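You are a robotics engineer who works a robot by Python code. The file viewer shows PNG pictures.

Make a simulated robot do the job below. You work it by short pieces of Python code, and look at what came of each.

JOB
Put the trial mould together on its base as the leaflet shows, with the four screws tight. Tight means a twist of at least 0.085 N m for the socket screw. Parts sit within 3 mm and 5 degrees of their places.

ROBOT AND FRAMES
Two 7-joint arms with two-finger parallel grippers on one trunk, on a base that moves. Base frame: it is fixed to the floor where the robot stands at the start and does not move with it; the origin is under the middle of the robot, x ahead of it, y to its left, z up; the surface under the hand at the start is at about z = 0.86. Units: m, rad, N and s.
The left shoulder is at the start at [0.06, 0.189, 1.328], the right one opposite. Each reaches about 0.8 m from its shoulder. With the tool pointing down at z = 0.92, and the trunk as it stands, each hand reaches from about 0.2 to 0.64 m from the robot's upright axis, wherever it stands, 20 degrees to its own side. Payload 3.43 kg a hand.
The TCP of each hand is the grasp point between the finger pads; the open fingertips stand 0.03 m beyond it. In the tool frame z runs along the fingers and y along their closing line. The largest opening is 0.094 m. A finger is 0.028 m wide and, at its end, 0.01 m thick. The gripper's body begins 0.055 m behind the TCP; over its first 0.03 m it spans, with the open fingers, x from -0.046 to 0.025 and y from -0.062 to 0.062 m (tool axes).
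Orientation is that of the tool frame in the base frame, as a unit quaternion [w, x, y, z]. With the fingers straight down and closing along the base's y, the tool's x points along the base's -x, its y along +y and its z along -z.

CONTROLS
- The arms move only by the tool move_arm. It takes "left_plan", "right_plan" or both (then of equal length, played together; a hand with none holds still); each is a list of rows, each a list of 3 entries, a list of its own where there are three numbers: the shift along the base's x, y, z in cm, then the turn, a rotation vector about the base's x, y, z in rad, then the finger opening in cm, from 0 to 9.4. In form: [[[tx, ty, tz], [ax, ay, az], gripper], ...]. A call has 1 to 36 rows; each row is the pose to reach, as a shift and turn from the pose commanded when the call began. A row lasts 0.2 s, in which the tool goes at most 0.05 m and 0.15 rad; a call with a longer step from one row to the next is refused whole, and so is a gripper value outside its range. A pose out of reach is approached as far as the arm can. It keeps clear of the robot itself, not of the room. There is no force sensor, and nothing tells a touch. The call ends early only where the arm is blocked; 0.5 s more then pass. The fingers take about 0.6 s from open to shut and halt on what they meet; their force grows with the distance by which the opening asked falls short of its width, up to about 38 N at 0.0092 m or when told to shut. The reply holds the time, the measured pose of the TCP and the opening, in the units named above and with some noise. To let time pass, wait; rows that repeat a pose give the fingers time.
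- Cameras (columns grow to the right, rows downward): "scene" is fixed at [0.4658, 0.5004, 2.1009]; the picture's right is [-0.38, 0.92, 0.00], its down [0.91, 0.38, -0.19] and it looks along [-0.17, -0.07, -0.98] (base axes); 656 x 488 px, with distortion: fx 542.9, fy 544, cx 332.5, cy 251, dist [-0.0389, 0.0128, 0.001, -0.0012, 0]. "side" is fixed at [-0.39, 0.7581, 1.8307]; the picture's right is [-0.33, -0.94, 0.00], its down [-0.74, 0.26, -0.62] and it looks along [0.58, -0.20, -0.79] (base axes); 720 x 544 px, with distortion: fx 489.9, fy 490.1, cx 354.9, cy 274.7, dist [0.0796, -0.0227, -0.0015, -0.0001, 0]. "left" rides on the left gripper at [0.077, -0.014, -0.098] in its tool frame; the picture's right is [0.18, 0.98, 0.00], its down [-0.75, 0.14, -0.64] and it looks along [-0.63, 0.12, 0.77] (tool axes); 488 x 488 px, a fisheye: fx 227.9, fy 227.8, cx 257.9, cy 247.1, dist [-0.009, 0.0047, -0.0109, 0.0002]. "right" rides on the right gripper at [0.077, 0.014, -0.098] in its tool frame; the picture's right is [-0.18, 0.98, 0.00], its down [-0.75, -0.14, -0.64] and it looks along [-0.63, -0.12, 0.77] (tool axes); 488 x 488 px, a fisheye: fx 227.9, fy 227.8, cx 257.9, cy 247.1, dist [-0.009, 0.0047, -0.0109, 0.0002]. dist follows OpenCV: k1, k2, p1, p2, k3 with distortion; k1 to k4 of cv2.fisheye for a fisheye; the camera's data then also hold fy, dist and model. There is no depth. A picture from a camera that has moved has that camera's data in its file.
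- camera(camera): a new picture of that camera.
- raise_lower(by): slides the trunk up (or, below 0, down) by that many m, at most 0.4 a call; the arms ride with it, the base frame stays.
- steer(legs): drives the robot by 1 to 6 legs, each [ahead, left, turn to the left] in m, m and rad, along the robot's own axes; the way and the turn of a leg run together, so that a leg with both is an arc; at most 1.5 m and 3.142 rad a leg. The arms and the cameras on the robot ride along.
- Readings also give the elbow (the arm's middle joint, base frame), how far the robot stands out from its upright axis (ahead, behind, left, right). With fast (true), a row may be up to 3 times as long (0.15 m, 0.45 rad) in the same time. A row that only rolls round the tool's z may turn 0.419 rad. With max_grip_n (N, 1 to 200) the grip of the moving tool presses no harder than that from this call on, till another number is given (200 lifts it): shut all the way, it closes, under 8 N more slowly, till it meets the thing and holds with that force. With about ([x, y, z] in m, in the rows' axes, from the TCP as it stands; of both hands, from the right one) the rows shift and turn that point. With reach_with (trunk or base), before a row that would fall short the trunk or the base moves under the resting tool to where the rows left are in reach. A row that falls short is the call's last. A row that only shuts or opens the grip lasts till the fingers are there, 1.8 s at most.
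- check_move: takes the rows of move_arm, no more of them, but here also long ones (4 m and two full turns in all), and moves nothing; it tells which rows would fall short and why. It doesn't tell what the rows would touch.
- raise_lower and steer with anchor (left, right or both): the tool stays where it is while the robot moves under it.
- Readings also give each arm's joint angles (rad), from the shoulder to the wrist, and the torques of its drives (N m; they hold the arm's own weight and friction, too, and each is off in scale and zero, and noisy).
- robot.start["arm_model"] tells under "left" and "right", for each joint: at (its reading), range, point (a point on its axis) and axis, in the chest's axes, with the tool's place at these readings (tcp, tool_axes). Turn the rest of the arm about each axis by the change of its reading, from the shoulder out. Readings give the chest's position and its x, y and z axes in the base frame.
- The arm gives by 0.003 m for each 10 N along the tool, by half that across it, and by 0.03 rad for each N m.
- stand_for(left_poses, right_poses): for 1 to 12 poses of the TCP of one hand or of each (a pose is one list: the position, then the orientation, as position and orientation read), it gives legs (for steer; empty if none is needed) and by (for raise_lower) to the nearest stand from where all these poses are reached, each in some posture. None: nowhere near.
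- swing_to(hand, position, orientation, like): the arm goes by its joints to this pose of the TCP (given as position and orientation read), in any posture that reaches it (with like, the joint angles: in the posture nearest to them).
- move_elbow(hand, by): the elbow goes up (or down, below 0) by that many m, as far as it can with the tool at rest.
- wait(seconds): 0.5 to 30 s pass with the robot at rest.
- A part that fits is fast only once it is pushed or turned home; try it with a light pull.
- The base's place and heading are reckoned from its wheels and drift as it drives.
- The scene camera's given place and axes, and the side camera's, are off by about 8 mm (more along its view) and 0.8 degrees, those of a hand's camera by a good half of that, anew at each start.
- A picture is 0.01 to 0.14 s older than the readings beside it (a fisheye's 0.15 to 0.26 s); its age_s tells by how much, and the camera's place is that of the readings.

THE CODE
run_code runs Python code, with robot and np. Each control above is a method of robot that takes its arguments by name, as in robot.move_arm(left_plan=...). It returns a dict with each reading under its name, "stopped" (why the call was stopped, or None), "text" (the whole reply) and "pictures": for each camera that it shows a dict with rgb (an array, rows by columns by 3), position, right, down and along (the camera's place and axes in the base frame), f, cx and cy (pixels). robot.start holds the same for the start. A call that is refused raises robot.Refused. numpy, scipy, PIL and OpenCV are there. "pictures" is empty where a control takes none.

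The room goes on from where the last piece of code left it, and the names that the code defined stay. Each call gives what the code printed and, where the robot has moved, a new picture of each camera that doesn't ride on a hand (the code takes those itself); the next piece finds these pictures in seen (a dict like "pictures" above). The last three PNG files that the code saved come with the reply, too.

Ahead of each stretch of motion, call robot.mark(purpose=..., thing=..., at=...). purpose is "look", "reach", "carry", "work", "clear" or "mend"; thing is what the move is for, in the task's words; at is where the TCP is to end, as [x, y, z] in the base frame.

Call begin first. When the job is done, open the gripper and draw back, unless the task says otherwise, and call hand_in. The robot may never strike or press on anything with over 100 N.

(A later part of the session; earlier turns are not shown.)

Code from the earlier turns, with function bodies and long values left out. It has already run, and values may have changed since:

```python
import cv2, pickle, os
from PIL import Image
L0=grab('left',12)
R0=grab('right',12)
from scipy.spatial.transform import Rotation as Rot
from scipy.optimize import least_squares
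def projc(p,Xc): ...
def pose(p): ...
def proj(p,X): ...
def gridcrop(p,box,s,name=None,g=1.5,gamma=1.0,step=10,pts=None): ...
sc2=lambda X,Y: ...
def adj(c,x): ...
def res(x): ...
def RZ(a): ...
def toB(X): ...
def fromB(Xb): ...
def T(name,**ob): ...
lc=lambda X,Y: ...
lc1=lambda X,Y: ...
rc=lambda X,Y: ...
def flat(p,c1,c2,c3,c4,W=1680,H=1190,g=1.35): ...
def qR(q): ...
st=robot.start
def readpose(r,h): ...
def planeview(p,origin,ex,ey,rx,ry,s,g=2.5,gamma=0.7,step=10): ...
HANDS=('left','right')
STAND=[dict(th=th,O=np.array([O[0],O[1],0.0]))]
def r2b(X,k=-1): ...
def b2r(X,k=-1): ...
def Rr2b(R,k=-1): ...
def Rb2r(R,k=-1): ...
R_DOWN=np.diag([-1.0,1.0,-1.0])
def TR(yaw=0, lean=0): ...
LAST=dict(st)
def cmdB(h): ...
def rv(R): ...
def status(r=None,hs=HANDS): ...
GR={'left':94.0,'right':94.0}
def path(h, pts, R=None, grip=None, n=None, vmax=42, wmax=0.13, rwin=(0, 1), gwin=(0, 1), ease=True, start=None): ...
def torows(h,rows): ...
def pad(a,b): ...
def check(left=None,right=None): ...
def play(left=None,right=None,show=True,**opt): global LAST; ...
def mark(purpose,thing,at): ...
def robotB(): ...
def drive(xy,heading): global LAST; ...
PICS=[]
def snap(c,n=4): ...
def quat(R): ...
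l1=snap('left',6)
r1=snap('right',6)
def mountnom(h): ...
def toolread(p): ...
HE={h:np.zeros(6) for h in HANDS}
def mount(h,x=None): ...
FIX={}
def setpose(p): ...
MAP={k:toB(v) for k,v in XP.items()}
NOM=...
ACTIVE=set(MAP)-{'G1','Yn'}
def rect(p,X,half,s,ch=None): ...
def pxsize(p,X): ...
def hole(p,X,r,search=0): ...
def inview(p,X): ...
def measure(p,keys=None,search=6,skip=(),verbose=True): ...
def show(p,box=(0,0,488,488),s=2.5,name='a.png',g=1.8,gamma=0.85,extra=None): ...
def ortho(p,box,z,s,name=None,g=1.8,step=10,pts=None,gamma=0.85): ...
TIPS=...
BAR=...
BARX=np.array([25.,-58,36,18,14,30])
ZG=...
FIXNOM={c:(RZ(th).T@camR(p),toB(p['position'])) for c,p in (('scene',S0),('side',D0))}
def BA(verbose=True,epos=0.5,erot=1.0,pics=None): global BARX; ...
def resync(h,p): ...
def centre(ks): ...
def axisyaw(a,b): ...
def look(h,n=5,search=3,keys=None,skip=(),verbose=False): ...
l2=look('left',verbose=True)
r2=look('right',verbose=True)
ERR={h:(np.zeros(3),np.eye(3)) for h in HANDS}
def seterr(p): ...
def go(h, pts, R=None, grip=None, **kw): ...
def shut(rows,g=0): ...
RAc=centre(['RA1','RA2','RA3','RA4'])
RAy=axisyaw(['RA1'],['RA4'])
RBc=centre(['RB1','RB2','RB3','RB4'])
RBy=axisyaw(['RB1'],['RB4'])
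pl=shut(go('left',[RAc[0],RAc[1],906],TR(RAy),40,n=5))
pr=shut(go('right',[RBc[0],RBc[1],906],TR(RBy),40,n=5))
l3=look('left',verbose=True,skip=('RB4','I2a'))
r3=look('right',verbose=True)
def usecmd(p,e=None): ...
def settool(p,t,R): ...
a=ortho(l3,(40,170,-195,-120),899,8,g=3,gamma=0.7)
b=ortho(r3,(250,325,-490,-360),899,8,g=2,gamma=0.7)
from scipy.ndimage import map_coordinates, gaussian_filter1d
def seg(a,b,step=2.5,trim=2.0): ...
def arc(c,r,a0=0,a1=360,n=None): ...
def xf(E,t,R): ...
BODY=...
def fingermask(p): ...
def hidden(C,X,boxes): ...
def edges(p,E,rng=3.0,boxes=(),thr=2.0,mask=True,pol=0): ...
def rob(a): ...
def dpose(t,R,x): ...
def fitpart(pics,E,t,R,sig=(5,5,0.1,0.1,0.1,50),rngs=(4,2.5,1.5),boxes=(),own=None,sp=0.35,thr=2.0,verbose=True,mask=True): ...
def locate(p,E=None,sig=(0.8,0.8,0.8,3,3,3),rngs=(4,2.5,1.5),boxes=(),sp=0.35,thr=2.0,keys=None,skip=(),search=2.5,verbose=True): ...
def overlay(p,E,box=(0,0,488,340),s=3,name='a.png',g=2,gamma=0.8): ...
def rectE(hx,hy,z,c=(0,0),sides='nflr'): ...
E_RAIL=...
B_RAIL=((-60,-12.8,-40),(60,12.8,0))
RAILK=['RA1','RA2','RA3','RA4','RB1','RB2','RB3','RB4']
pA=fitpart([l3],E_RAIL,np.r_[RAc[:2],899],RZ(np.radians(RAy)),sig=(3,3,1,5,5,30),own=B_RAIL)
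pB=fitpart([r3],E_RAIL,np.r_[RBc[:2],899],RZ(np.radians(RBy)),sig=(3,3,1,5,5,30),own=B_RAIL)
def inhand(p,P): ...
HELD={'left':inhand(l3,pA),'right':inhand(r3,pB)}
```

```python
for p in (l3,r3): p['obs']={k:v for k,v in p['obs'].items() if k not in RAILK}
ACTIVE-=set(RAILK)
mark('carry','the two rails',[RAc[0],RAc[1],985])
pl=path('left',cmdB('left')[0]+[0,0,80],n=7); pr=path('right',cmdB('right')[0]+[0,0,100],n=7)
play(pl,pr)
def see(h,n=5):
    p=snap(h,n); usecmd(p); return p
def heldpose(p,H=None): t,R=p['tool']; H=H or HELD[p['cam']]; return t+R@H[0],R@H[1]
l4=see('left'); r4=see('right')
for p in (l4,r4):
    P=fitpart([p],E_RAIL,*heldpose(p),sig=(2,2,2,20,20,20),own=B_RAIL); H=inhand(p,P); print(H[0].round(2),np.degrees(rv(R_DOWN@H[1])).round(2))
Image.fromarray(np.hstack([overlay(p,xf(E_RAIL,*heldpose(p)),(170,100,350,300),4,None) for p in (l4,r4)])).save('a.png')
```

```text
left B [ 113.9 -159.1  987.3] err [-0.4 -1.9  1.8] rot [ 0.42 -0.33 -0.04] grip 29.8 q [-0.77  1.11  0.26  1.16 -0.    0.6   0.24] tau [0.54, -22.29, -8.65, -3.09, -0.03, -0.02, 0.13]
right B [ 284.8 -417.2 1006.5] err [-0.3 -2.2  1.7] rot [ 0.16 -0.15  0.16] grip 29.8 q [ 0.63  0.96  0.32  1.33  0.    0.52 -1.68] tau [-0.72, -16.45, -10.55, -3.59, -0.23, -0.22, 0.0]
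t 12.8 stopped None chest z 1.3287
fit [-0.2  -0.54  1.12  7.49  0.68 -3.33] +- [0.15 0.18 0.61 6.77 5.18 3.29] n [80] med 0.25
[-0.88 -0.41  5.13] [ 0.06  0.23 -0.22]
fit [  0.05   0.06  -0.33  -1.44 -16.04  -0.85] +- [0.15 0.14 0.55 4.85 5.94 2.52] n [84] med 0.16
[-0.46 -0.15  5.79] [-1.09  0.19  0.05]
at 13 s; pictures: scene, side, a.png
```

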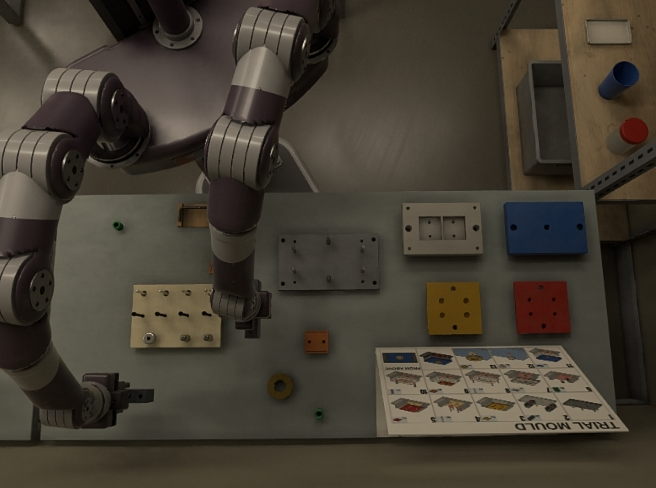

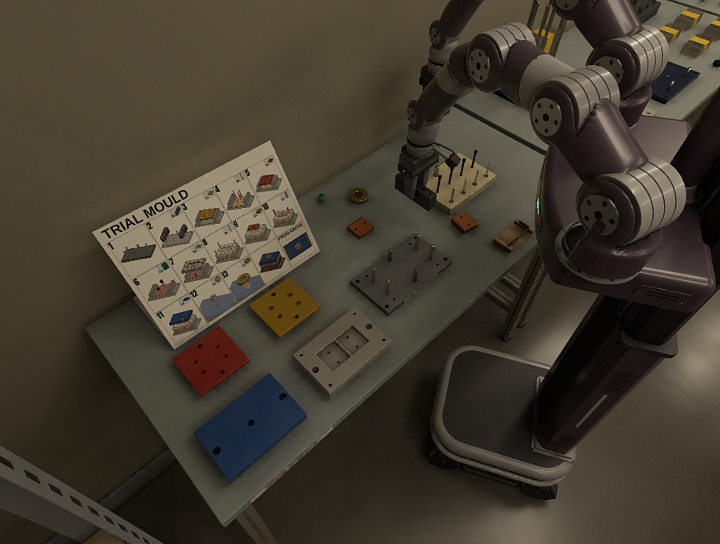

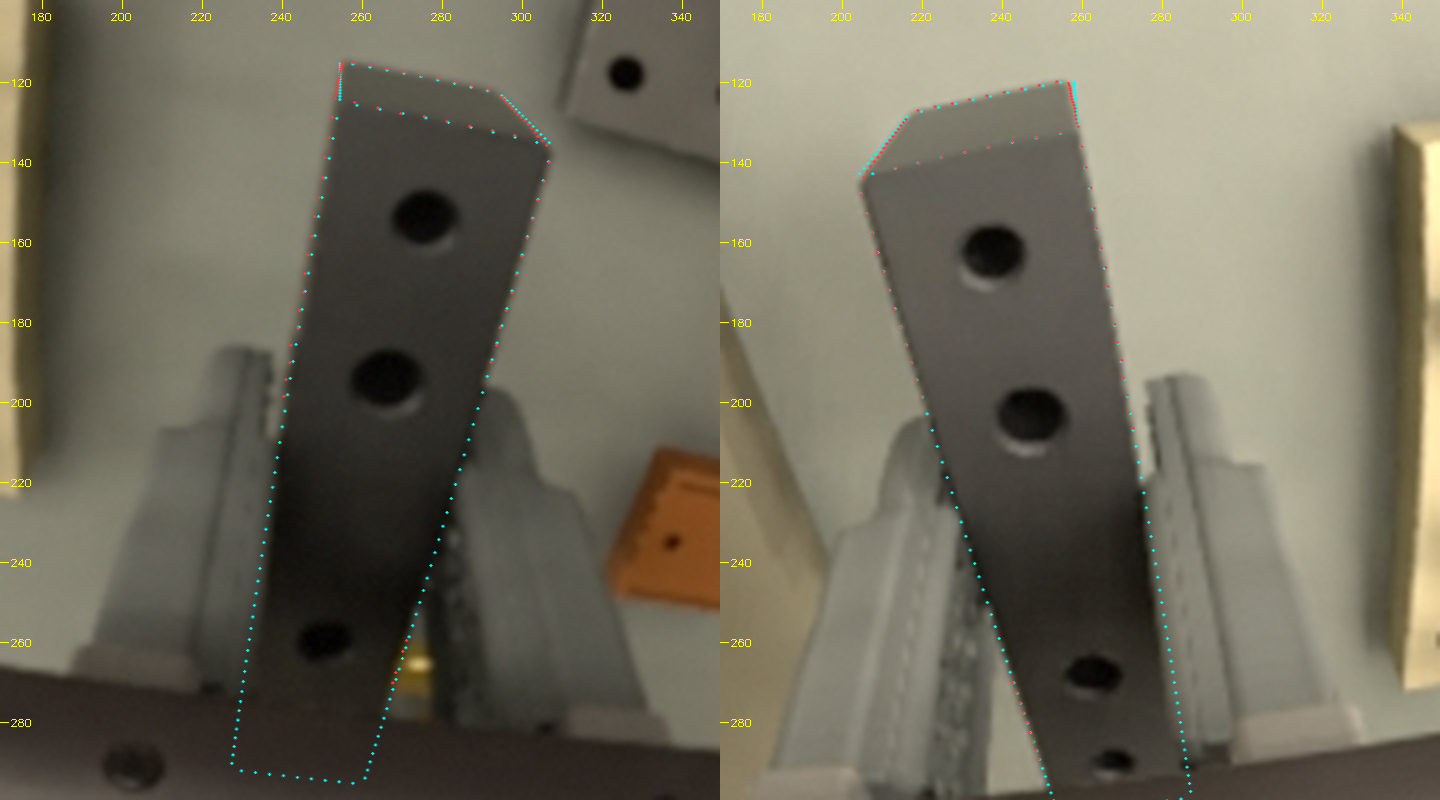

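```python
def toolfor(h,t,R):
    H=HELD[h]; Rt=R@H[1].T; return t-Rt@H[0],Rt
tl,Rl=toolfor('left',np.array([0,77,967.]),np.eye(3)); tr,Rr=toolfor('right',np.array([0,-77,967.]),np.eye(3))
pl=go('left',[tl+[20,-40,20],tl],TR(0),n=15); pr=go('right',[tr+[50,-70,45],tr],TR(0),n=19,rwin=(0,0.9))
print(np.abs(np.diff([r[0] for r in pr],axis=0)).max())
c=robot.check_move(left_plan=torows('left',pad(pl,pr)[0]),right_plan=torows('right',pr))['text']; print(c)
if 'every row' in c:
    mark('carry','the two rails',tl-[0,0,56])
    play(pl,pr)
    l5=see('left'); r5=see('right')
    Image.fromarray(np.hstack([show(p,(0,0,488,340),1.7,None) for p in (l5,r5)])).save('a.png')
```

```text
26.00998347670344
every row is in reach
left B [  0.   76.  974.5] err [-0.8 -1.6  1.4] rot [ 0.31 -0.17  0.22] grip 29.8 q [-0.21  0.84  0.51  1.55  0.02  0.24 -0.32] tau [0.12, -18.23, -7.07, -1.87, 0.0, -0.23, 0.08]
right B [ -1.2 -75.4 973. ] err [-0.8 -1.4  1.8] rot [-0.25 -0.19  0.28] grip 29.8 q [-0.51  0.79  0.52  1.72 -0.03  0.1   1.07] tau [-1.08, -12.49, -8.47, -2.31, -0.09, -0.54, -0.08]
t 17.4 stopped None chest z 1.3274
at 17 s; pictures: scene, side, a.png
```

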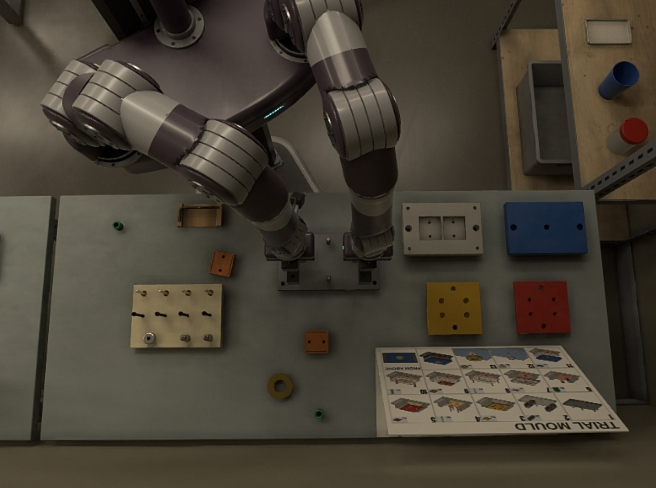

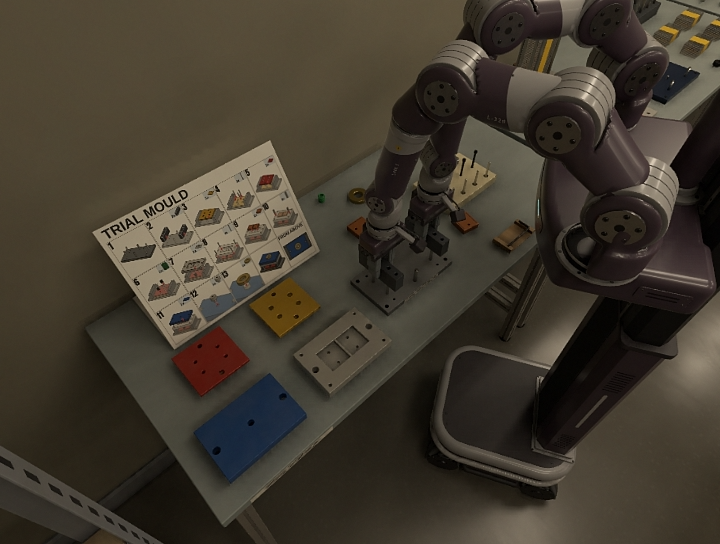

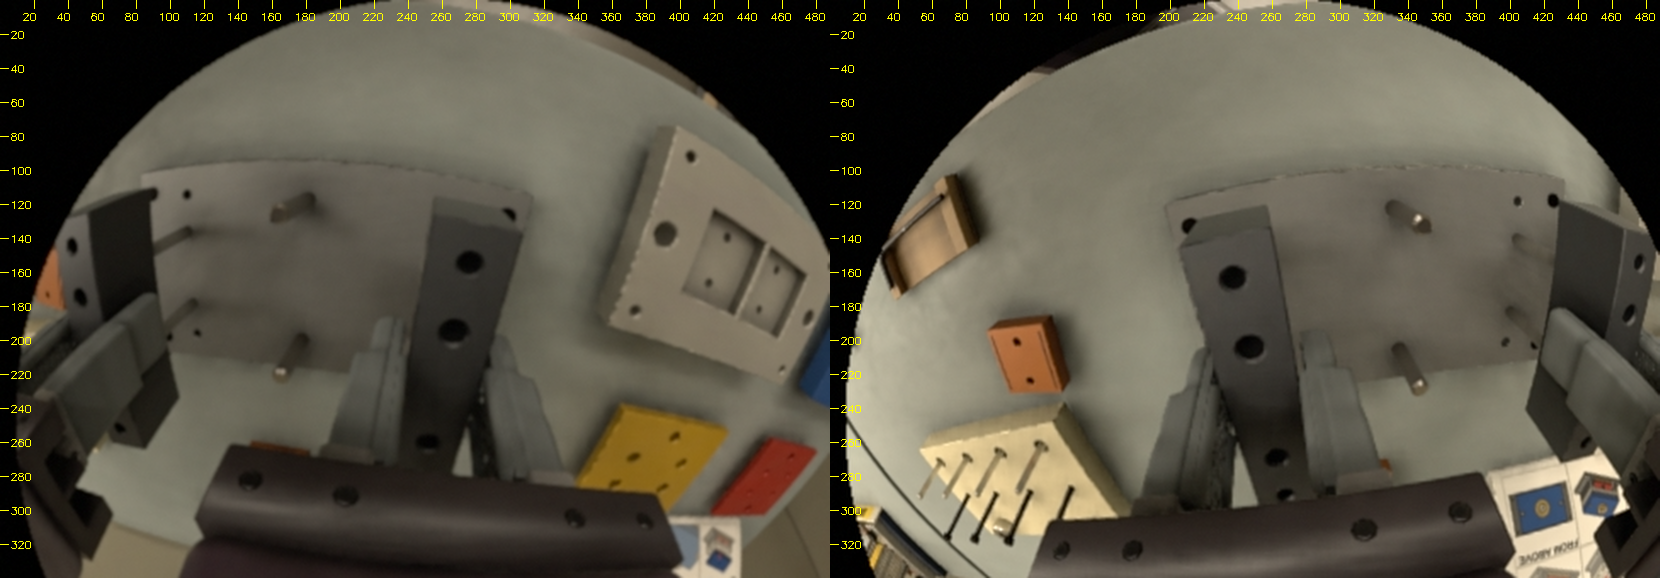

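```python
def BA(verbose=True,pics=None,cpos=0.6,crot=3.0):
    global BARX
    pics=[p for p in (pics or PICS) if p['obs']]
    keys=sorted({k for p in pics for k in p['obs']}); ki={k:i for i,k in enumerate(keys)}
    hp=[p for p in pics if p['cam'] in HANDS]; stands=sorted({p['stand'] for p in hp})
    tb=lambda p,t,R:(r2b(t,p['stand']),Rr2b(R,p['stand']))
    rd={p['id']:[tb(p,*toolread(p)),tb(p,*p['read'])] for p in hp}; cm={p['id']:tb(p,*p['cmd']) for p in hp}
    grp=lambda p:(p['cam'],p['stand'],p.get('sync',0)); groups=sorted({grp(p) for p in hp})
    o={}; n=0
    for nm,sz in [('scene',6),('side',6),('left',6),('right',6),('bar',6)]+[(('st',k),3) for k in stands]+[(g_,6) for g_ in groups]+[(('e',p['id']),6) for p in hp]+[('X',3*len(keys))]:
        o[nm]=slice(n,n+sz); n+=sz
    x0=np.zeros(n); x0[o['bar']]=BARX; X00=np.array([MAP[k] for k in keys]); x0[o['X']]=X00.ravel()
    for h in HANDS: x0[o[h]]=HE[h]
    def fixp(c,x): R,C=FIX[c]; return Rot.from_rotvec(x[o[c]][3:]/1000).as_matrix()@R,C+x[o[c]][:3]
    idx={p['id']:([ki[k] for k in p['obs']],np.array(list(p['obs'].values()))) for p in pics}
    def parts(x):
        X=x[o['X']].reshape(-1,3); out=[]; pr=[]
        for p in pics:
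            if p['cam'] in FIX: R,C=fixp(p['cam'],x)
            else:
                t,Rt=dpose(*p['tool'],x[o[('e',p['id'])]]); tm,Rm=mount(p['cam'],x[o[p['cam']]]); R=Rt@Rm; C=t+Rt@tm
                s_=x[o[('st',p['stand'])]]; Z=RZ(s_[2]/1000); sh=np.array([s_[0],s_[1],0])
                def dif(a): D=Rt@(Z@a[1]).T; return t-Z@a[0]-sh,500*np.array([D[2,1]-D[1,2],D[0,2]-D[2,0],D[1,0]-D[0,1]])
                for a in rd[p['id']]: d,w=dif(a); pr+=[d/1.4,w/3.5]
                d,w=dif(cm[p['id']]); g_=x[o[grp(p)]]; lo=p.get('loose',1); pr+=[(d-g_[:3])/cpos/lo,(w-g_[3:])/crot/lo]
            ii,uv=idx[p['id']]
            sg=0.15 if p['cam'] in FIX else np.hypot(0.15,0.2*228/np.linalg.norm(X00[ii]-C,axis=1))[:,None]
            out.append(((projc(p,(X[ii]-C)@R)-uv)/sg).ravel())
        for c in FIX:
            R,C=fixp(c,x); pr+=[(C-FIXNOM[c][1])/8,rv(R@FIXNOM[c][0].T)/0.012]
        b=x[o['bar']]
        for h in HANDS:
            pr+=[x[o[h]][:3]/4,x[o[h]][3:]/7]; tm,Rm=mount(h,x[o[h]]); pp=L0 if h=='left' else R0
            P3=np.array([(np.sign(a[0])*b[4],a[1],b[5]) for a,_ in TIPS[h]])
            pr.append(((projc(pp,(P3-tm)@Rm)-np.array([u for _,u in TIPS[h]]))/0.6).ravel())
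            P3=np.array([(b[0],y,b[1]) for y in(-b[2],-b[3],b[3],b[2])])
            pr.append(((projc(pp,(P3-tm)@Rm)-np.array(BAR[h]))/0.6).ravel())
        pr.append([(b[0]-25)/3,(b[4]-14)/0.5,(b[5]-30)/0.7])
        for k in stands: pr.append(x[o[('st',k)]]/30)
        for g_ in groups: pr.append(x[o[g_]]/5)
        for k,v in NOM.items():
            if k in ki: pr.append((X[ki[k],:2]-v)/0.1)
        for g_ in ZG:
            ii=[ki[k] for k in g_ if k in ki]
            if len(ii)>1: pr.append((X[ii,2]-X[ii,2].mean())/0.1)
        pr.append(((X-X00)/5).ravel())
        return out,np.concatenate([np.ravel(a) for a in pr])
    def f(x):
        a,b=parts(x); a=np.concatenate(a); a=np.sign(a)*np.sqrt(8*(np.sqrt(1+a*a/4)-1)); return np.r_[a,b]
    x=x0.copy()
    for it in range(3):
        r0=f(x); J=np.stack([(f(x+1e-3*np.eye(n)[i])-r0)/1e-3 for i in range(n)],1); x=x-np.linalg.solve(J.T@J,J.T@r0)
    sd_=np.sqrt(np.diag(np.linalg.inv(J.T@J))); rr,_=parts(x)
    nf={c:fixp(c,x) for c in FIX}; FIX.update(nf); BARX=x[o['bar']].copy()
    for h in HANDS: HE[h]=x[o[h]].copy()
    for k in keys: MAP[k]=x[o['X']].reshape(-1,3)[ki[k]].copy()
    for k in stands:
        s_=x[o[('st',k)]]; S_=STAND[k]; S_['th']-=s_[2]/1000; S_['O']=S_['O']-RZ(S_['th'])@np.array([s_[0],s_[1],0])/1000
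    for p in hp: settool(p,*dpose(*p['tool'],x[o[('e',p['id'])]]))
    for p in PICS:
        if p['cam'] in FIX: setpose(p)
    if verbose:
        for h in HANDS: print(h,'HE',HE[h].round(2),'+-',sd_[o[h]].round(2))
        print('bar',BARX.round(2),'base z',MAP['BH1'][2].round(2))
        for k in stands: print('stand',k,x[o[('st',k)]].round(2))
        for p,a in zip(pics,rr):
            ex=''
            if p['cam'] in HANDS: c=tb(p,*p['cmd']); ex=np.r_[p['tool'][0]-c[0],1000*rv(p['tool'][1]@c[1].T)].round(1)
            print(p['id'],p['cam'],len(p['obs']),'rms',np.sqrt(np.mean(a**2)).round(2),'worst',list(p['obs'])[np.abs(a).argmax()//2],np.abs(a).max().round(1),ex)
for p in (l1,r1): p['sync']=1
for p in (L0,R0): p['cmd']=(np.array(st[p['cam']+'_position']),R_DOWN.copy())
def cylE(p,x,y,r,z0,z1,step=2.5):
    C=pose(p)[1]; d=np.array([x,y])-C[:2]; L=np.linalg.norm(d); a=np.arctan2(d[1],d[0]); b=np.arccos(min(r/L,1))
    return np.vstack([seg((x+r*np.cos(a+np.pi+s*b),y+r*np.sin(a+np.pi+s*b),z0),(x+r*np.cos(a+np.pi+s*b),y+r*np.sin(a+np.pi+s*b),z1),step,1) for s in(-1,1)])
def boxof(P,B): return (P[0],P[1])+tuple(B)
bx=[boxof(heldpose(p),B_RAIL) for p in (l5,r5)]
locate(l4,sig=(1,1,1,4,4,4),boxes=[boxof(heldpose(l4),B_RAIL)],skip=('SPR',))
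locate(l5,sig=(1.5,1.5,1.5,5,5,5),boxes=bx,skip=('BH2','BH1','SPR')); locate(r5,sig=(1.5,1.5,1.5,5,5,5),boxes=bx,skip=('BH1','SPR'))
BA()
ZB=MAP['BH1'][2]
for p in (l5,r5): seterr(p); print(heldpose(p)[0].round(2),np.degrees(rv(heldpose(p)[1])).round(2))
def pinsE(p): return np.vstack([cylE(p,x,0,4.5,ZB+2,ZB+37) for x in(-43,43)]+[cylE(p,x,y,4,ZB+2,ZB+47) for x in(-24,24) for y in(-77,77)])
for p,nm in ((l5,'a.png'),(r5,'b.png')):
    p['edgepts']=[]; overlay(p,np.vstack([pinsE(p),rectE(65,115,ZB),xf(E_RAIL,*heldpose(l5)),xf(E_RAIL,*heldpose(r5))]),(10,80,330,280) if p is l5 else (168,80,488,280),5,nm)
```

```text
left 12 moved [ 0.94  0.36 -0.5  -0.66 -2.14 -0.23] +- [0.28 0.25 0.25 1.56 2.07 0.64] {'BH3': [-0.2, -0.3], 'BH4': [-0.1, -0.1], 'I1a': [0.0, 0.1], 'I1b': [0.0, 0.1], 'I2a': [-0.1, -0.1], 'I2b': [-0.0, 0.2], 'SH3': [0.2, 0.2], 'SH4': [0.3, 0.0]} edges 0 
   tool [ 113.32 -157.6   985.23] [ 0.05 -0.13 -0.34] err [-1.03 -0.4  -0.31] [ 5.6 -1.2 -1.9]
left 14 moved [ 1.09  0.61  0.66 -3.65 -1.13  2.85] +- [0.31 0.29 0.19 1.42 2.99 0.77] {'C1': [0.1, -0.2], 'C3': [-0.2, 0.1], 'C4': [-0.1, -0.0], 'SH1': [-0.0, -0.1], 'SH4': [0.1, 0.4]} edges 0 
   tool [ -0.01  77.44 973.9 ] [-0.21 -0.06  0.16] err [-0.88 -0.16  0.85] [ 2.6 -0.2  1.2]
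right 15 moved [-0.13  2.68  0.97 -0.89  3.71  0.53] +- [0.39 0.65 0.2  2.84 3.62 1.24] {'I1a': [0.0, -0.1], 'I1b': [-0.0, 0.1], 'SH2': [0.1, 0.1], 'SH3': [-0.1, -0.1]} edges 0 
   tool [ -0.54 -74.23 973.42] [-0.05  0.21  0.03] err [-0.19 -0.19  2.2 ] [-0.9  1.6  3.9]
left HE [-0.38 -0.62 -4.51 -6.26  0.2   2.39] +- [0.37 0.25 0.63 1.21 1.88 1.41]
right HE [ 3.26  0.47  0.62 -7.49 -7.03 -4.98] +- [0.38 0.28 0.64 1.49 2.04 1.56]
bar [ 23.87 -61.26  38.71  21.22  13.66  30.41] base z 872.21
stand 0 [ 0.19 -0.07 -0.35]
stand 1 [-0.14  0.94 -1.65]
1 side 14 rms 0.7 worst SPR 2.2 
2 left 18 rms 0.48 worst I2a 1.1 [-0.2 -0.1 -0.3  0.8  0.8  0.5]
3 right 10 rms 0.75 worst RA4 1.7 [ 0.2 -0.   0.6 -0.7 -0.2 -0.4]
4 scene 30 rms 0.47 worst SPR 1.2 
6 left 11 rms 0.59 worst C3 1.2 [-3.2 -1.2  0.2 -4.1  2.9  1.3]
7 right 20 rms 0.65 worst I2b 1.6 [-2.5 -1.1  0.2 -2.7  1.2 -0.2]
8 left 9 rms 0.72 worst SH3 1.9 [-0.9 -1.4  0.9  4.4 -0.2 -2.1]
9 right 5 rms 0.31 worst SPR 0.6 [ 0.5 -2.7  1.7 -0.7 -2.4  3.2]
10 left 3 rms 0.54 worst BH4 0.8 [-1.6 -1.5  0.8  6.  -3.8 -0.3]
12 left 8 rms 0.62 worst BH3 1.1 [-0.7 -1.   0.3  5.3 -3.6 -0.8]
14 left 5 rms 0.62 worst SH4 1.3 [-0.8 -1.   1.1  3.5 -2.3  2.5]
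15 right 4 rms 0.44 worst SH2 0.9 [ 0.1 -1.   2.4 -2.1 -1.5  4.4]
[  1.13  77.6  967.93] [-0.53  0.    0.11]
[ -0.15 -74.23 968.19] [-0.29  0.15  0.06]
at 17 s; pictures: a.png, b.png
```

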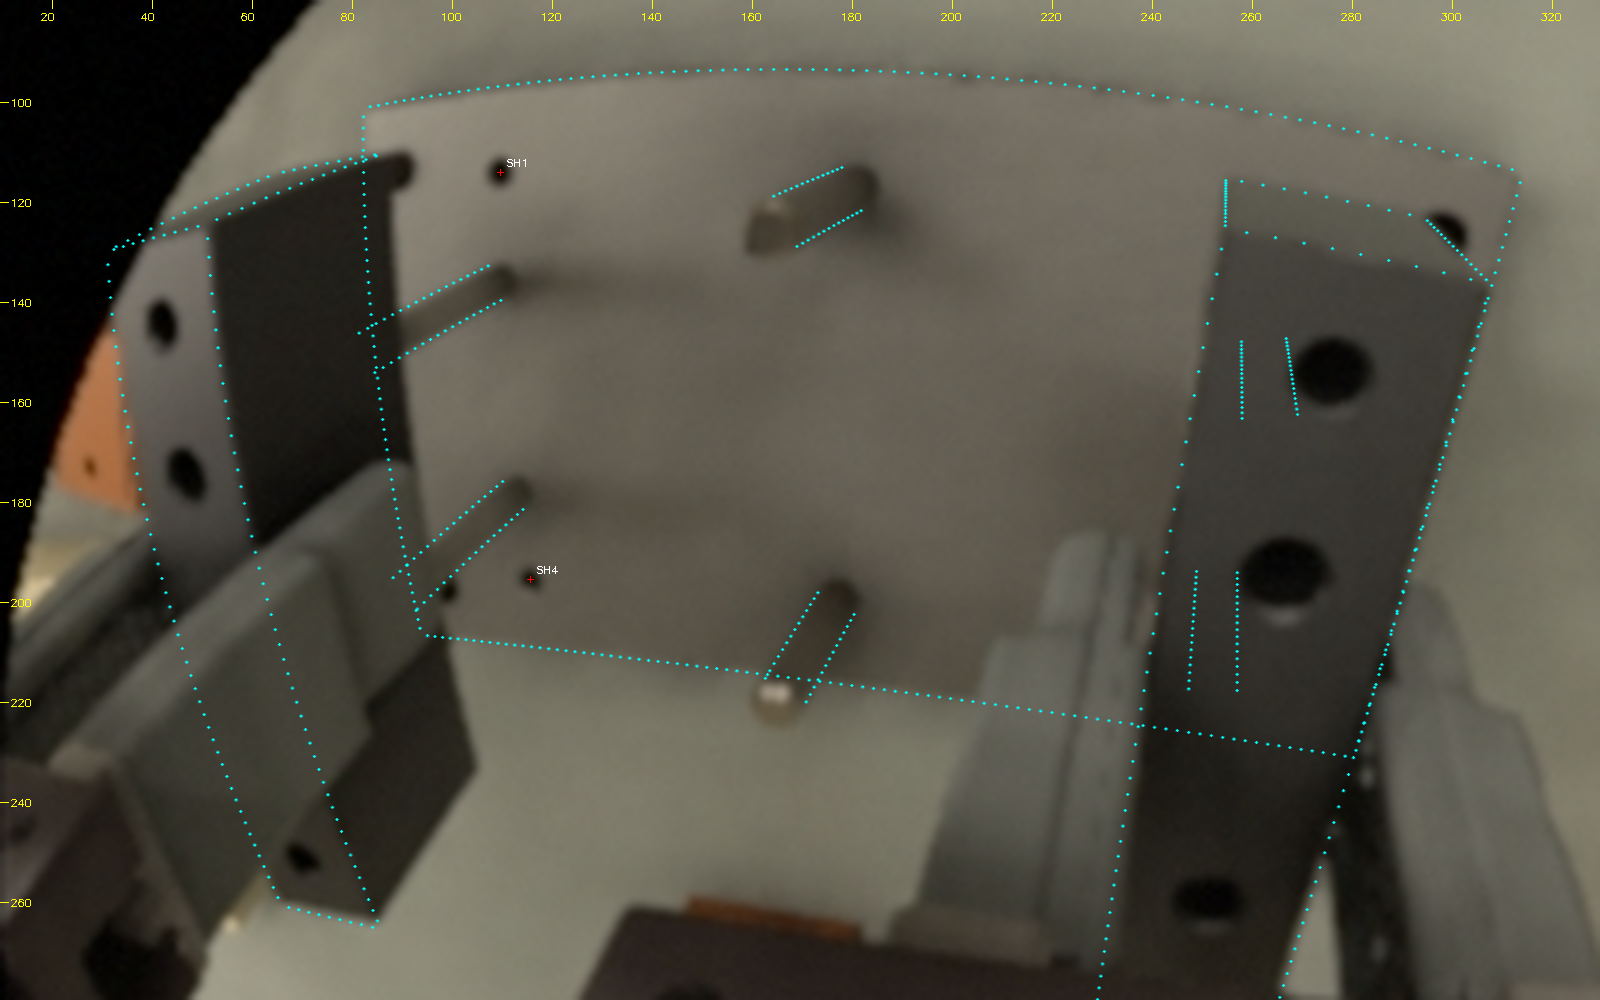

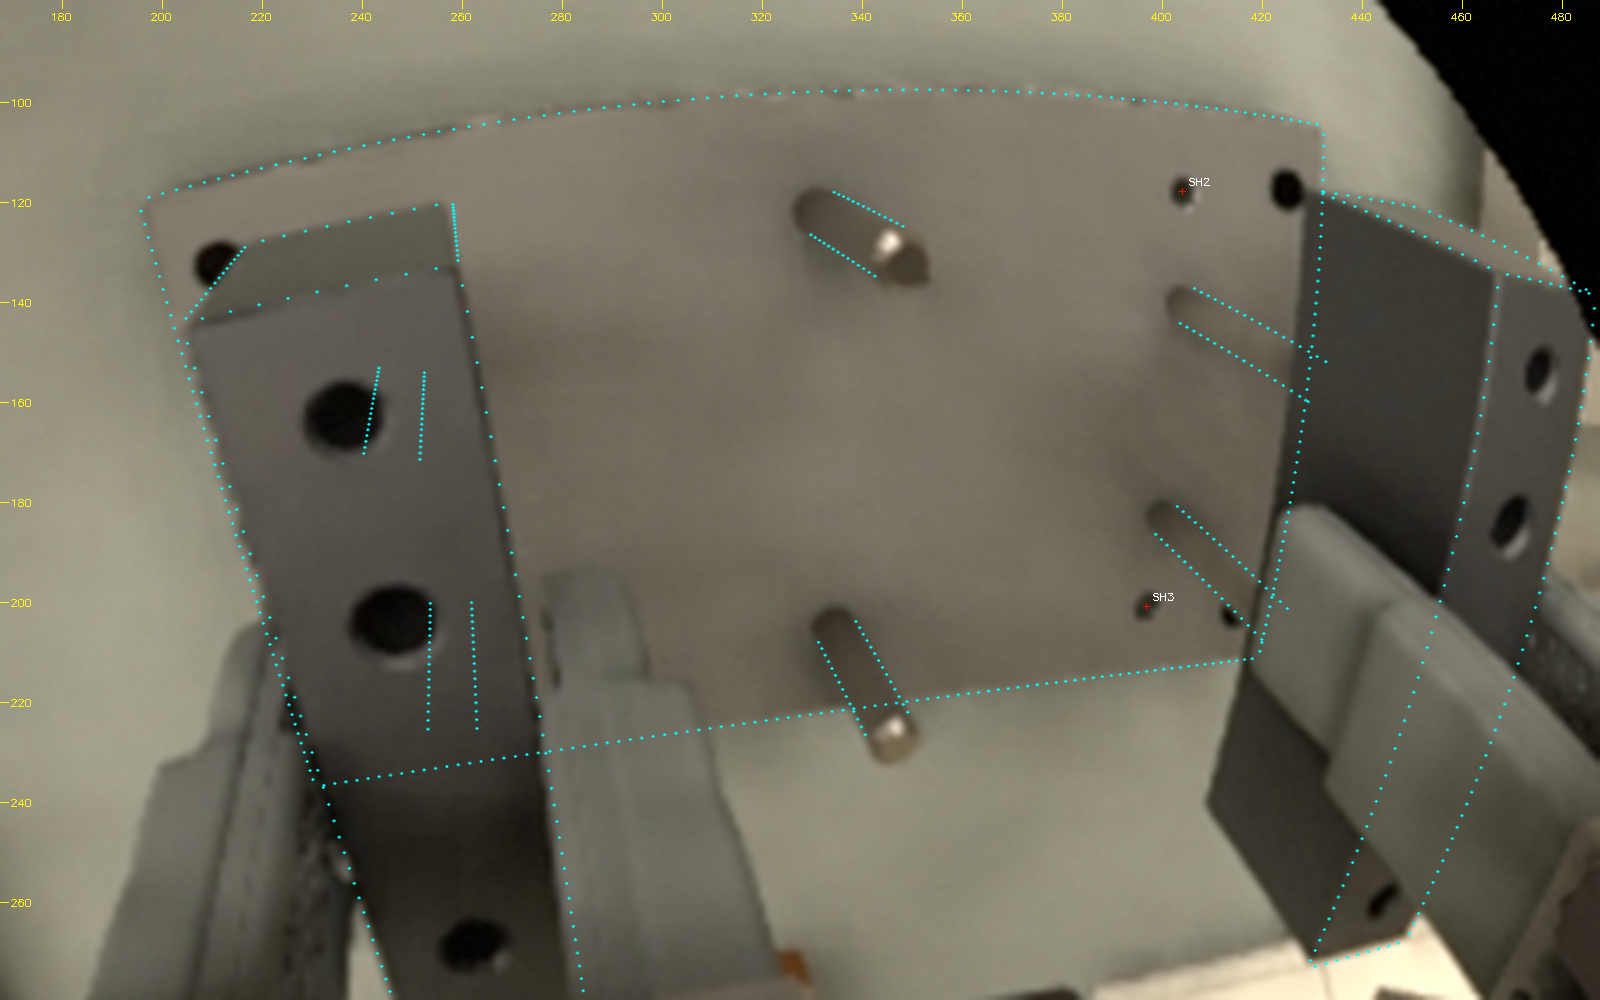

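```python
def boxE(hx,hy,h,step=2.5):
    return np.vstack([rectE(hx,hy,0),rectE(hx,hy,-h)]+[seg((a*hx,b*hy,0),(a*hx,b*hy,-h)) for a in(-1,1) for b in(-1,1)])
E_RAIL=boxE(60,12.8,40)
def handboxes(p):
    t,R=p['tool']; w=p['grip']/2
    return [(t,R,(-16,w-2,-60),(16,w+16,31)),(t,R,(-16,-w-16,-60),(16,-w+2,31)),(t,R,(-47,-55,-250),(27,55,-55))]
P={}
for p,q in ((l5,r5),(r5,l5)):
    own=fitpart([p],E_RAIL,*heldpose(p),sig=(2,2,1,20,20,20),own=B_RAIL)
    oth=fitpart([q],E_RAIL,*heldpose(p),sig=(2,2,1,20,20,20),own=B_RAIL,boxes=handboxes(p)+[boxof(heldpose(q),B_RAIL)])
    P[p['cam']]=fitpart([p,q],E_RAIL,*heldpose(p),sig=(2,2,1,20,20,20),own=B_RAIL,boxes=handboxes(p)+[boxof(heldpose(q),B_RAIL)])
    for z in (own,oth,P[p['cam']]): print(p['cam'],z[0].round(2),np.degrees(rv(z[1])).round(2),'bottom',(z[0]+z[1]@[0,0,-40]).round(2))
```

```text
fit [ 0.17  0.3   0.19 13.98 17.67 13.67] +- [0.15 0.2  0.57 4.07 5.46 3.76] n [104] med 0.4
fit [ -0.5   -0.67  -0.2  -25.71   7.43  20.86] +- [0.16 0.45 0.41 6.69 4.97 5.21] n [128] med 0.36
fit [ 0.    0.2  -0.41 17.31  6.71 11.88] +- [0.1  0.12 0.14 3.64 2.6  2.05] n [104, 96] med 0.25
left [  1.3   77.9  968.12] [0.28 1.01 0.89] bottom [  0.6   78.09 928.13]
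left [  0.64  76.93 967.73] [-2.    0.43  1.3 ] bottom [  0.35  75.53 927.75]
left [  1.13  77.81 967.52] [0.47 0.38 0.79] bottom [  0.86  78.13 927.52]
fit [  0.57   0.05   0.16 -16.86  20.63  -1.68] +- [0.12 0.13 0.49 3.06 4.96 2.17] n [108] med 0.17
fit [ -0.12  -0.8   -1.    36.02   1.6  -14.64] +- [0.17 0.42 0.39 6.21 5.36 5.65] n [119] med 0.29
fit [  0.5   -0.08  -0.46 -15.13  17.48  -3.1 ] +- [0.11 0.1  0.16 2.91 3.05 1.82] n [111, 106] med 0.29
right [  0.42 -74.18 968.35] [-1.26  1.33 -0.03] bottom [ -0.51 -75.06 928.37]
right [ -0.28 -75.04 967.19] [ 1.77  0.24 -0.77] bottom [ -0.44 -73.8  927.21]
right [  0.34 -74.31 967.73] [-1.16  1.15 -0.11] bottom [ -0.46 -75.12 927.74]
at 17 s; pictures: none, as the robot has not moved
```

```python
def inframe(p,P):
    q=dict(p); R,C=pose(p); q['Rc']=P[1].T@R; q['Cc']=P[1].T@(C-P[0]); return q
for ps in ((l3,l4,l5),(r3,r4,r5)):
    for p in ps:
        q=inframe(p,heldpose(p)); print(p['cam'],p['id'],[hole(q,(x,0,0),r,1.5)['X'][:2].round(2).tolist() for x,r in((-47,3.8),(-24,4.5),(24,4.5))])
Image.fromarray(np.hstack([ortho(inframe(p,heldpose(p)),(-72,45,-20,20),0,7,g=2.5,gamma=0.7) for p in (l3,l4,l5,r3,r4,r5)])).save('a.png')
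s2=setpose(snap('scene',4)); d2=setpose(snap('side',4))
overlay(d2,np.vstack([xf(E_RAIL,*P['left']),xf(E_RAIL,*P['right'])]),(350,210,460,320),11,'b.png',g=2.5);
```

```text
left 10 [[-47.7, -0.5], [-24.89, -0.5], [23.36, -0.81]]
left 12 [[-47.8, -0.26], [-24.95, -0.36], [23.43, -0.7]]
left 14 [[-47.79, -0.16], [-24.94, -0.27], [23.09, -0.24]]
right 11 [[-47.42, 0.61], [-24.8, 0.49], [23.16, 0.52]]
right 13 [[-47.41, 0.55], [-24.78, 0.46], [23.18, 0.48]]
right 15 [[-47.47, -0.36], [-24.8, -0.4], [23.47, -0.52]]
at 17 s; pictures: a.png, b.png
```

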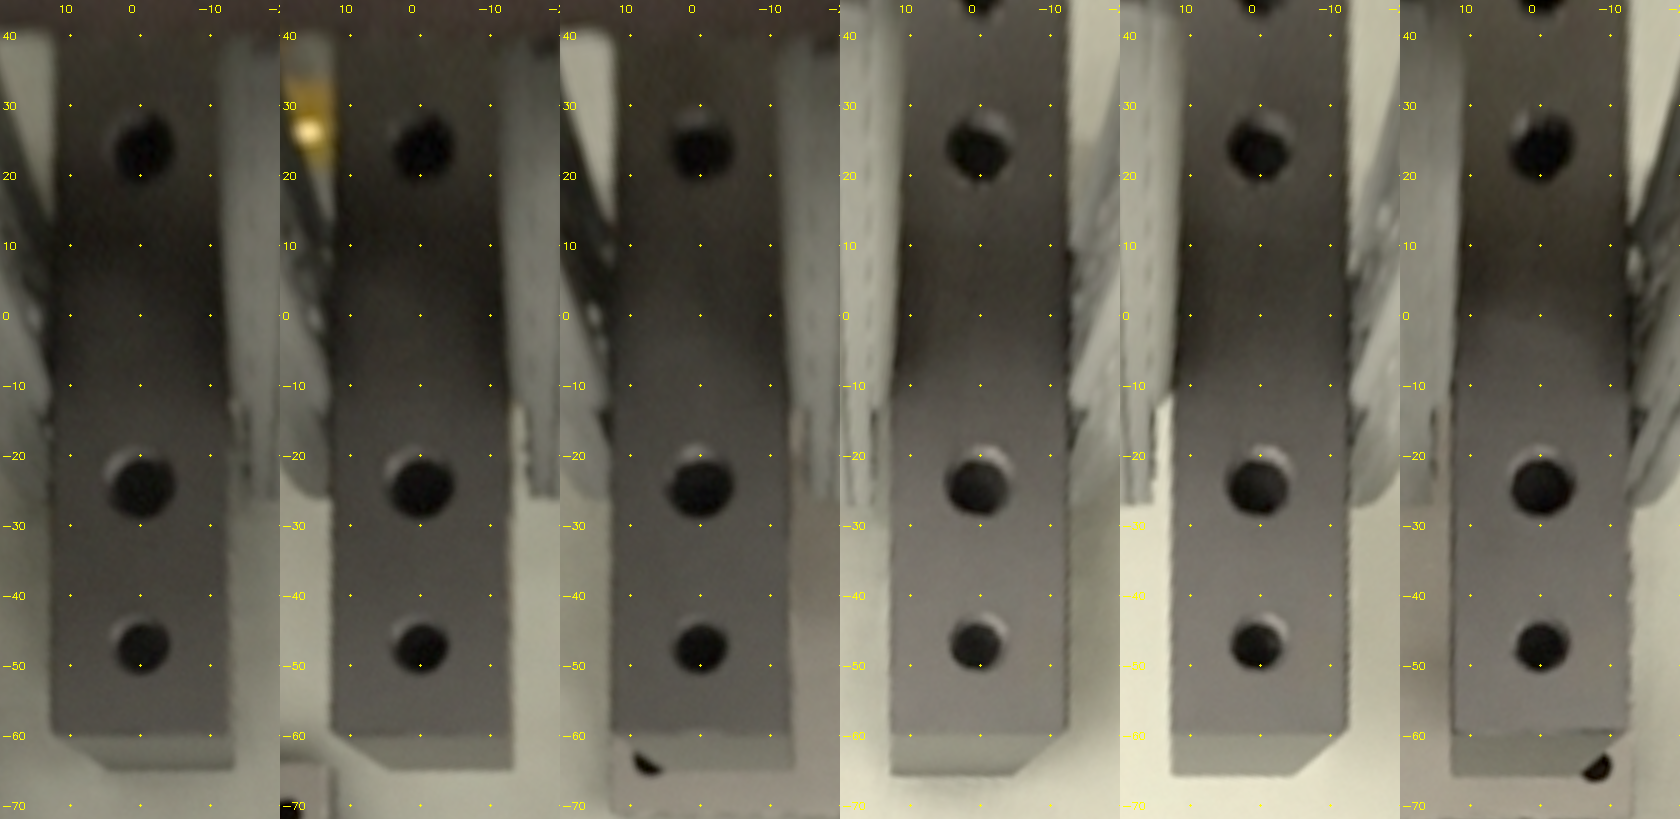

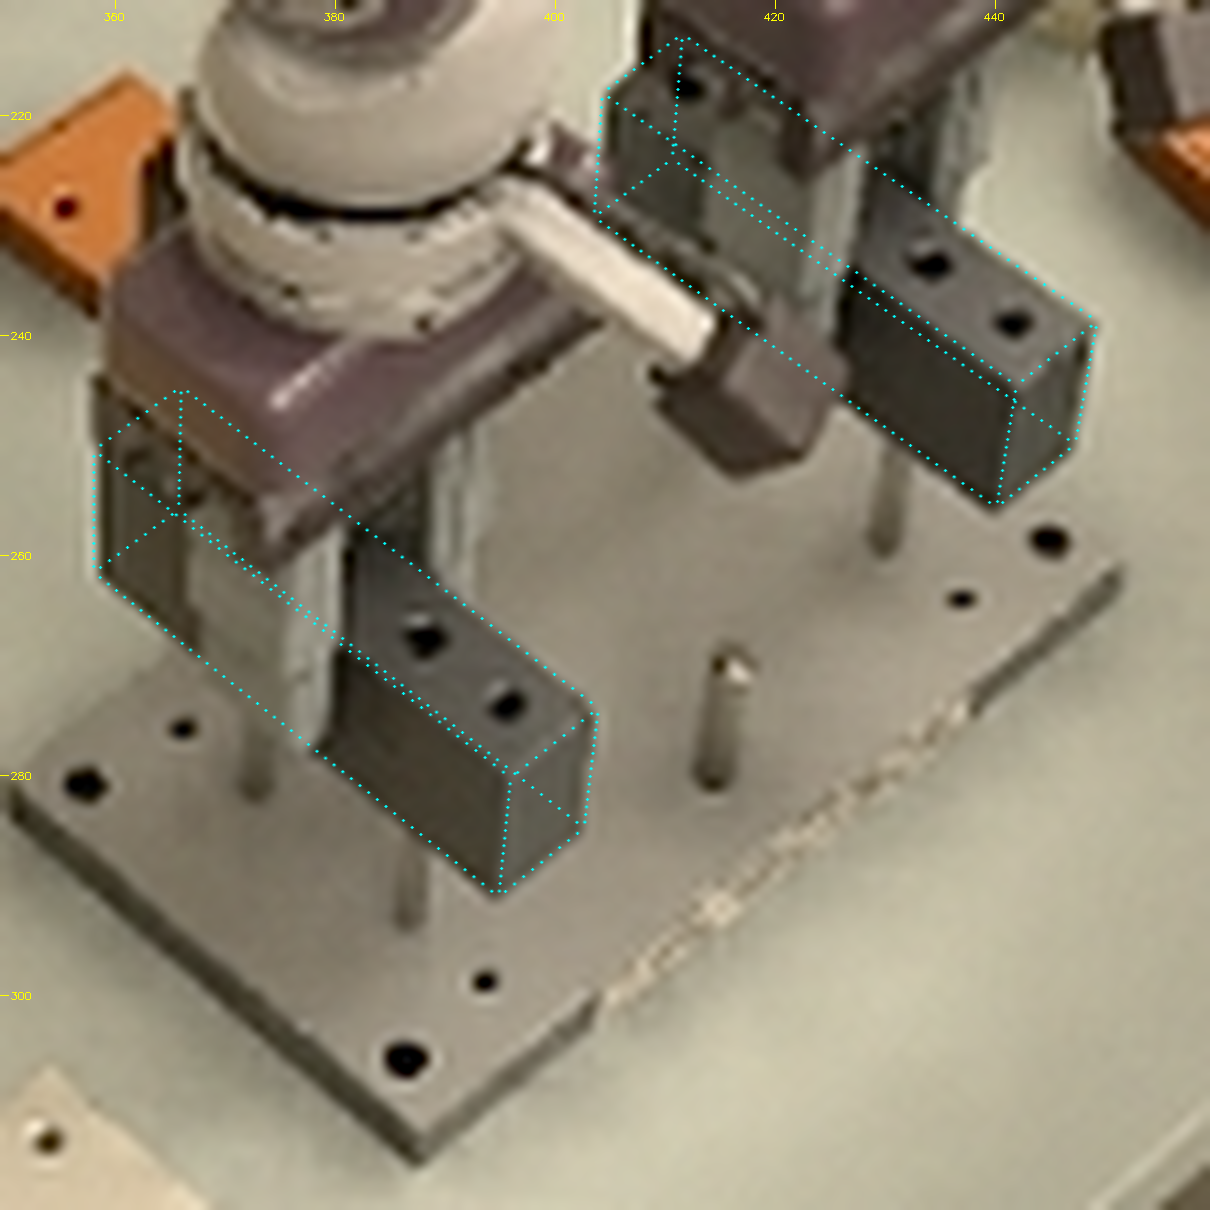

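```python
def rel(h,d,w=(0,0,0),grip=None,**kw):
    t,R=cmdB(h); return path(h,t+np.cumsum(np.atleast_2d(np.array(d,float)),0),Rot.from_rotvec(np.radians(w)).as_matrix()@R,grip,**kw)
def chain(h,*steps):
    # steps: (shift, turn in deg, grip, rows) one after the other, from the commanded pose
    rows=[]; s0=cmdB(h)+(GR[h],)
    for d,w,g,n in steps:
        rr=path(h,s0[0]+np.array(d,float),Rot.from_rotvec(np.radians(w)).as_matrix()@s0[1],g,n=n,start=s0,ease=n>3); rows+=rr; s0=rr[-1]
    return rows
Z0=(0,0,0)
pl=chain('left',((-0.9,-0.3,-2),(0.2,0,-0.2),None,1),((0,0,-11),Z0,None,3))
pr=chain('right',((0.2,-2.4,-2),(0.2,-0.1,0),None,1),((0,0,-11),Z0,None,3))
play(pl,pr)
l6=see('left'); r6=see('right')
bx=[boxof(heldpose(p),B_RAIL) for p in (l6,r6)]
locate(l6,sig=(1.5,1.5,3,5,5,5),boxes=bx,skip=('BH2','BH1','SPR')); locate(r6,sig=(1.5,1.5,3,5,5,5),boxes=bx,skip=('BH1','SPR'))
for p in (l6,r6): print(heldpose(p)[0].round(2),np.degrees(rv(heldpose(p)[1])).round(2))
Image.fromarray(np.hstack([ortho(inframe(p,heldpose(p)),(-72,45,-20,20),0,7,g=2.5,gamma=0.7) for p in (l5,l6,r5,r6)])).save('a.png')
```

```text
left B [ -0.5  75.  961.7] err [-0.5 -3.3  1.6] rot [ 0.09 -0.29  0.42] grip 29.8 q [-0.22  0.87  0.52  1.53  0.02  0.22 -0.32] tau [0.6, -19.56, -6.77, -1.44, 0.0, -0.1, 0.1]
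right B [ -0.3 -76.7 959. ] err [ 0.1 -1.2  0.8] rot [-0.22 -0.13  0.28] grip 29.8 q [-0.51  0.83  0.53  1.7  -0.03  0.07  1.06] tau [-1.39, -12.77, -7.48, -0.99, -0.22, 0.03, 0.03]
t 18.5 stopped None chest z 1.3266
left 18 moved [ 0.55 -0.51  1.89 -2.72  0.01  2.77] +- [0.28 0.27 0.19 1.38 2.91 0.79] {'C1': [0.1, -0.2], 'C3': [-0.2, 0.2], 'C4': [-0.1, -0.1], 'SH1': [-0.1, -0.2], 'SH4': [0.3, 0.3]} edges 0 
   tool [ -0.32  76.68 963.06] [-0.11 -0.18  0.1 ] err [-0.28 -1.55  3.01] [ 0.8 -2.3  5.3]
right 19 moved [-0.2   1.19  1.87 -1.21 -0.64  0.57] +- [0.35 0.61 0.19 2.74 3.54 1.27] {'I1a': [0.0, -0.0], 'I1b': [-0.1, 0.0], 'SH2': [-0.1, 0.1], 'SH3': [0.1, -0.1]} edges 0 
   tool [ -0.55 -75.33 962.52] [ 0.01 -0.1  -0.  ] err [-0.14  0.17  4.3 ] [-3.3 -2.1  5. ]
[  0.78  76.8  956.82] [-0.48  0.01  0.07]
[ -0.14 -75.43 957.06] [-0.16  0.01  0.1 ]
at 18 s; pictures: scene, side, a.png
```

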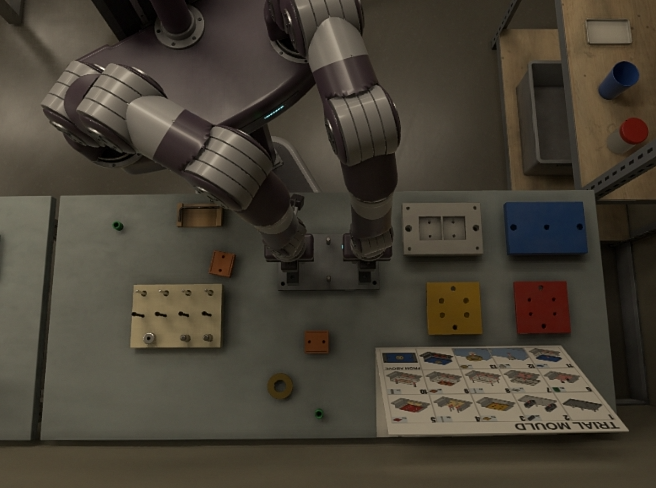

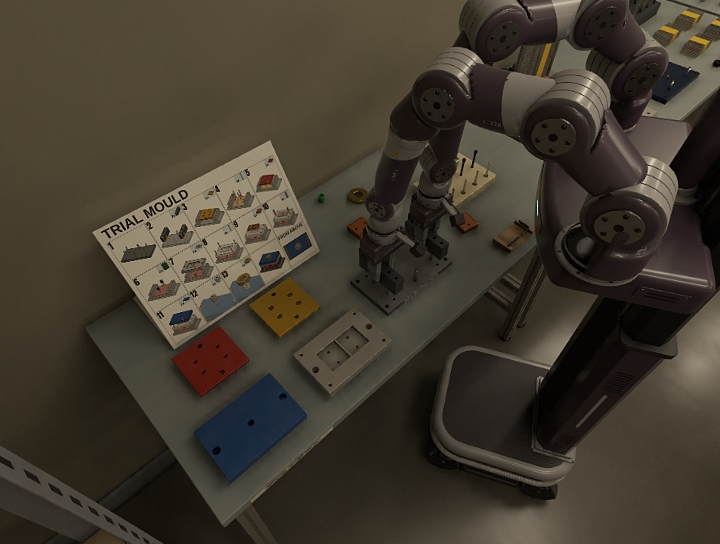

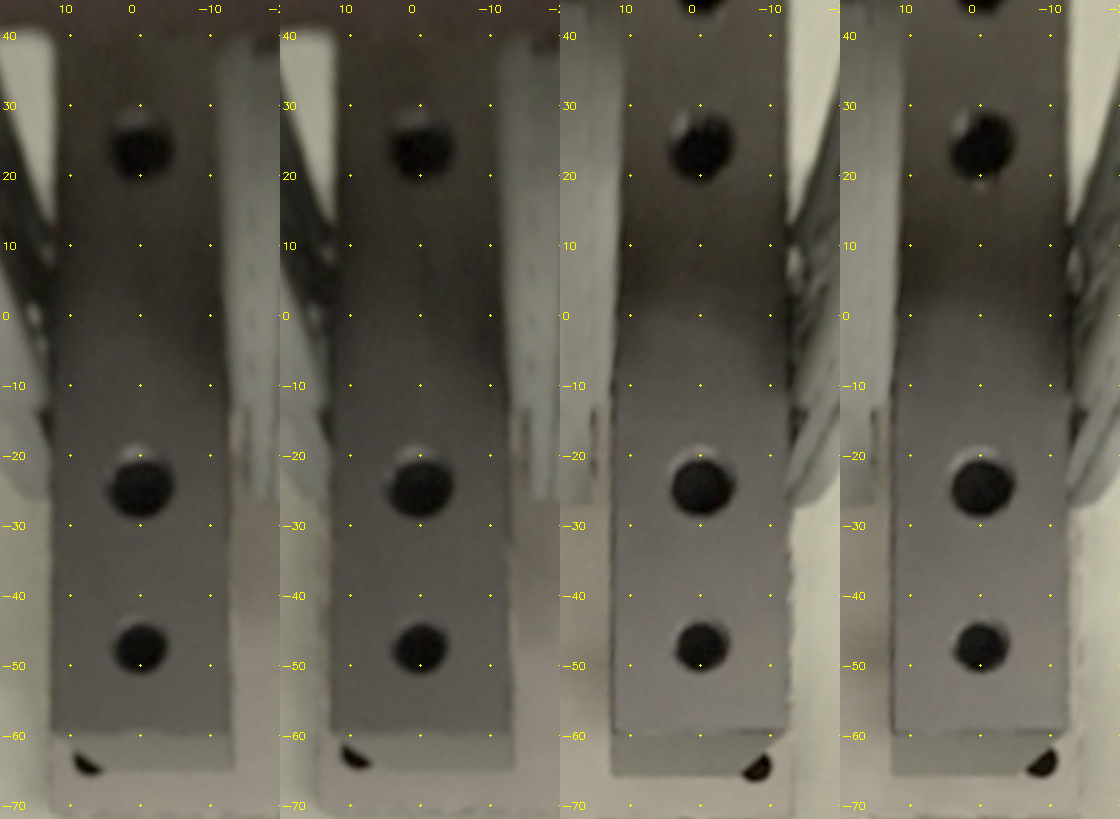

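```python
print(l6['age_s'],r6['age_s'])
def relook(p,**kw):
    q=snap(p['cam'],3); settool(q,*p['tool']); locate(q,**kw); return q
kwl=dict(sig=(1.5,1.5,3,5,5,5),boxes=bx,skip=('BH2','BH1','SPR')); kwr=dict(sig=(1.5,1.5,3,5,5,5),boxes=bx,skip=('BH1','SPR'))
q=relook(l6,**kwl); PICS.pop()
def wait(s=0.5):
    global LAST
    LAST=robot.wait(seconds=s); status()
wait()
l7=relook(l6,**kwl); r7=relook(r6,**kwr)
for p in (l7,r7): print(heldpose(p)[0].round(2),np.degrees(rv(heldpose(p)[1])).round(2))
```

```text
0.238 0.247
left 20 moved [ 0.02  0.05 -0.02 -0.28  0.31 -0.02] +- [0.28 0.27 0.19 1.38 2.88 0.79] {'C1': [0.1, -0.2], 'C3': [-0.2, 0.2], 'C4': [-0.1, -0.1], 'SH1': [-0.1, -0.2], 'SH4': [0.2, 0.3]} edges 0 
   tool [ -0.29  76.73 963.04] [-0.13 -0.17  0.1 ] err [-0.25 -1.51  2.98] [ 0.5 -2.   5.2]
left B [ -0.5  75.  961.9] err [-0.5 -3.3  1.8] rot [ 0.09 -0.29  0.42] grip 29.8 q [-0.22  0.87  0.52  1.53  0.02  0.22 -0.32] tau [0.46, -19.05, -6.92, -1.58, 0.1, -0.12, 0.09]
right B [ -0.3 -76.7 959. ] err [ 0.1 -1.2  0.8] rot [-0.22 -0.13  0.28] grip 29.8 q [-0.51  0.83  0.53  1.7  -0.03  0.07  1.06] tau [-1.61, -12.58, -7.4, -0.88, -0.13, 0.11, -0.02]
t 19.0 stopped None chest z 1.3267
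left 20 moved [ 0.02  0.14 -1.67 -1.06  0.35  0.76] +- [0.27 0.26 0.18 1.26 2.81 0.76] {'C1': [0.1, -0.1], 'C3': [-0.1, 0.0], 'C4': [-0.1, 0.0], 'SH1': [-0.1, -0.2], 'SH4': [0.2, 0.2]} edges 0 
   tool [ -0.3   76.82 961.39] [-0.17 -0.16  0.14] err [-0.25 -1.41  1.33] [-0.3 -2.   6. ]
right 21 moved [ 0.11 -0.24 -2.42  1.22  0.78 -0.18] +- [0.33 0.6  0.19 2.71 3.51 1.26] {'I1a': [0.0, 0.1], 'I1b': [-0.0, -0.1], 'SH2': [0.0, -0.0], 'SH3': [0.0, 0.0]} edges 0 
   tool [ -0.44 -75.57 960.1 ] [ 0.08 -0.05 -0.01] err [-0.03 -0.07  1.88] [-2.1 -1.3  4.8]
[  0.8   76.94 955.14] [-0.54  0.03  0.11]
[ -0.04 -75.66 954.64] [-0.09  0.06  0.09]
at 19 s; pictures: scene, side
```

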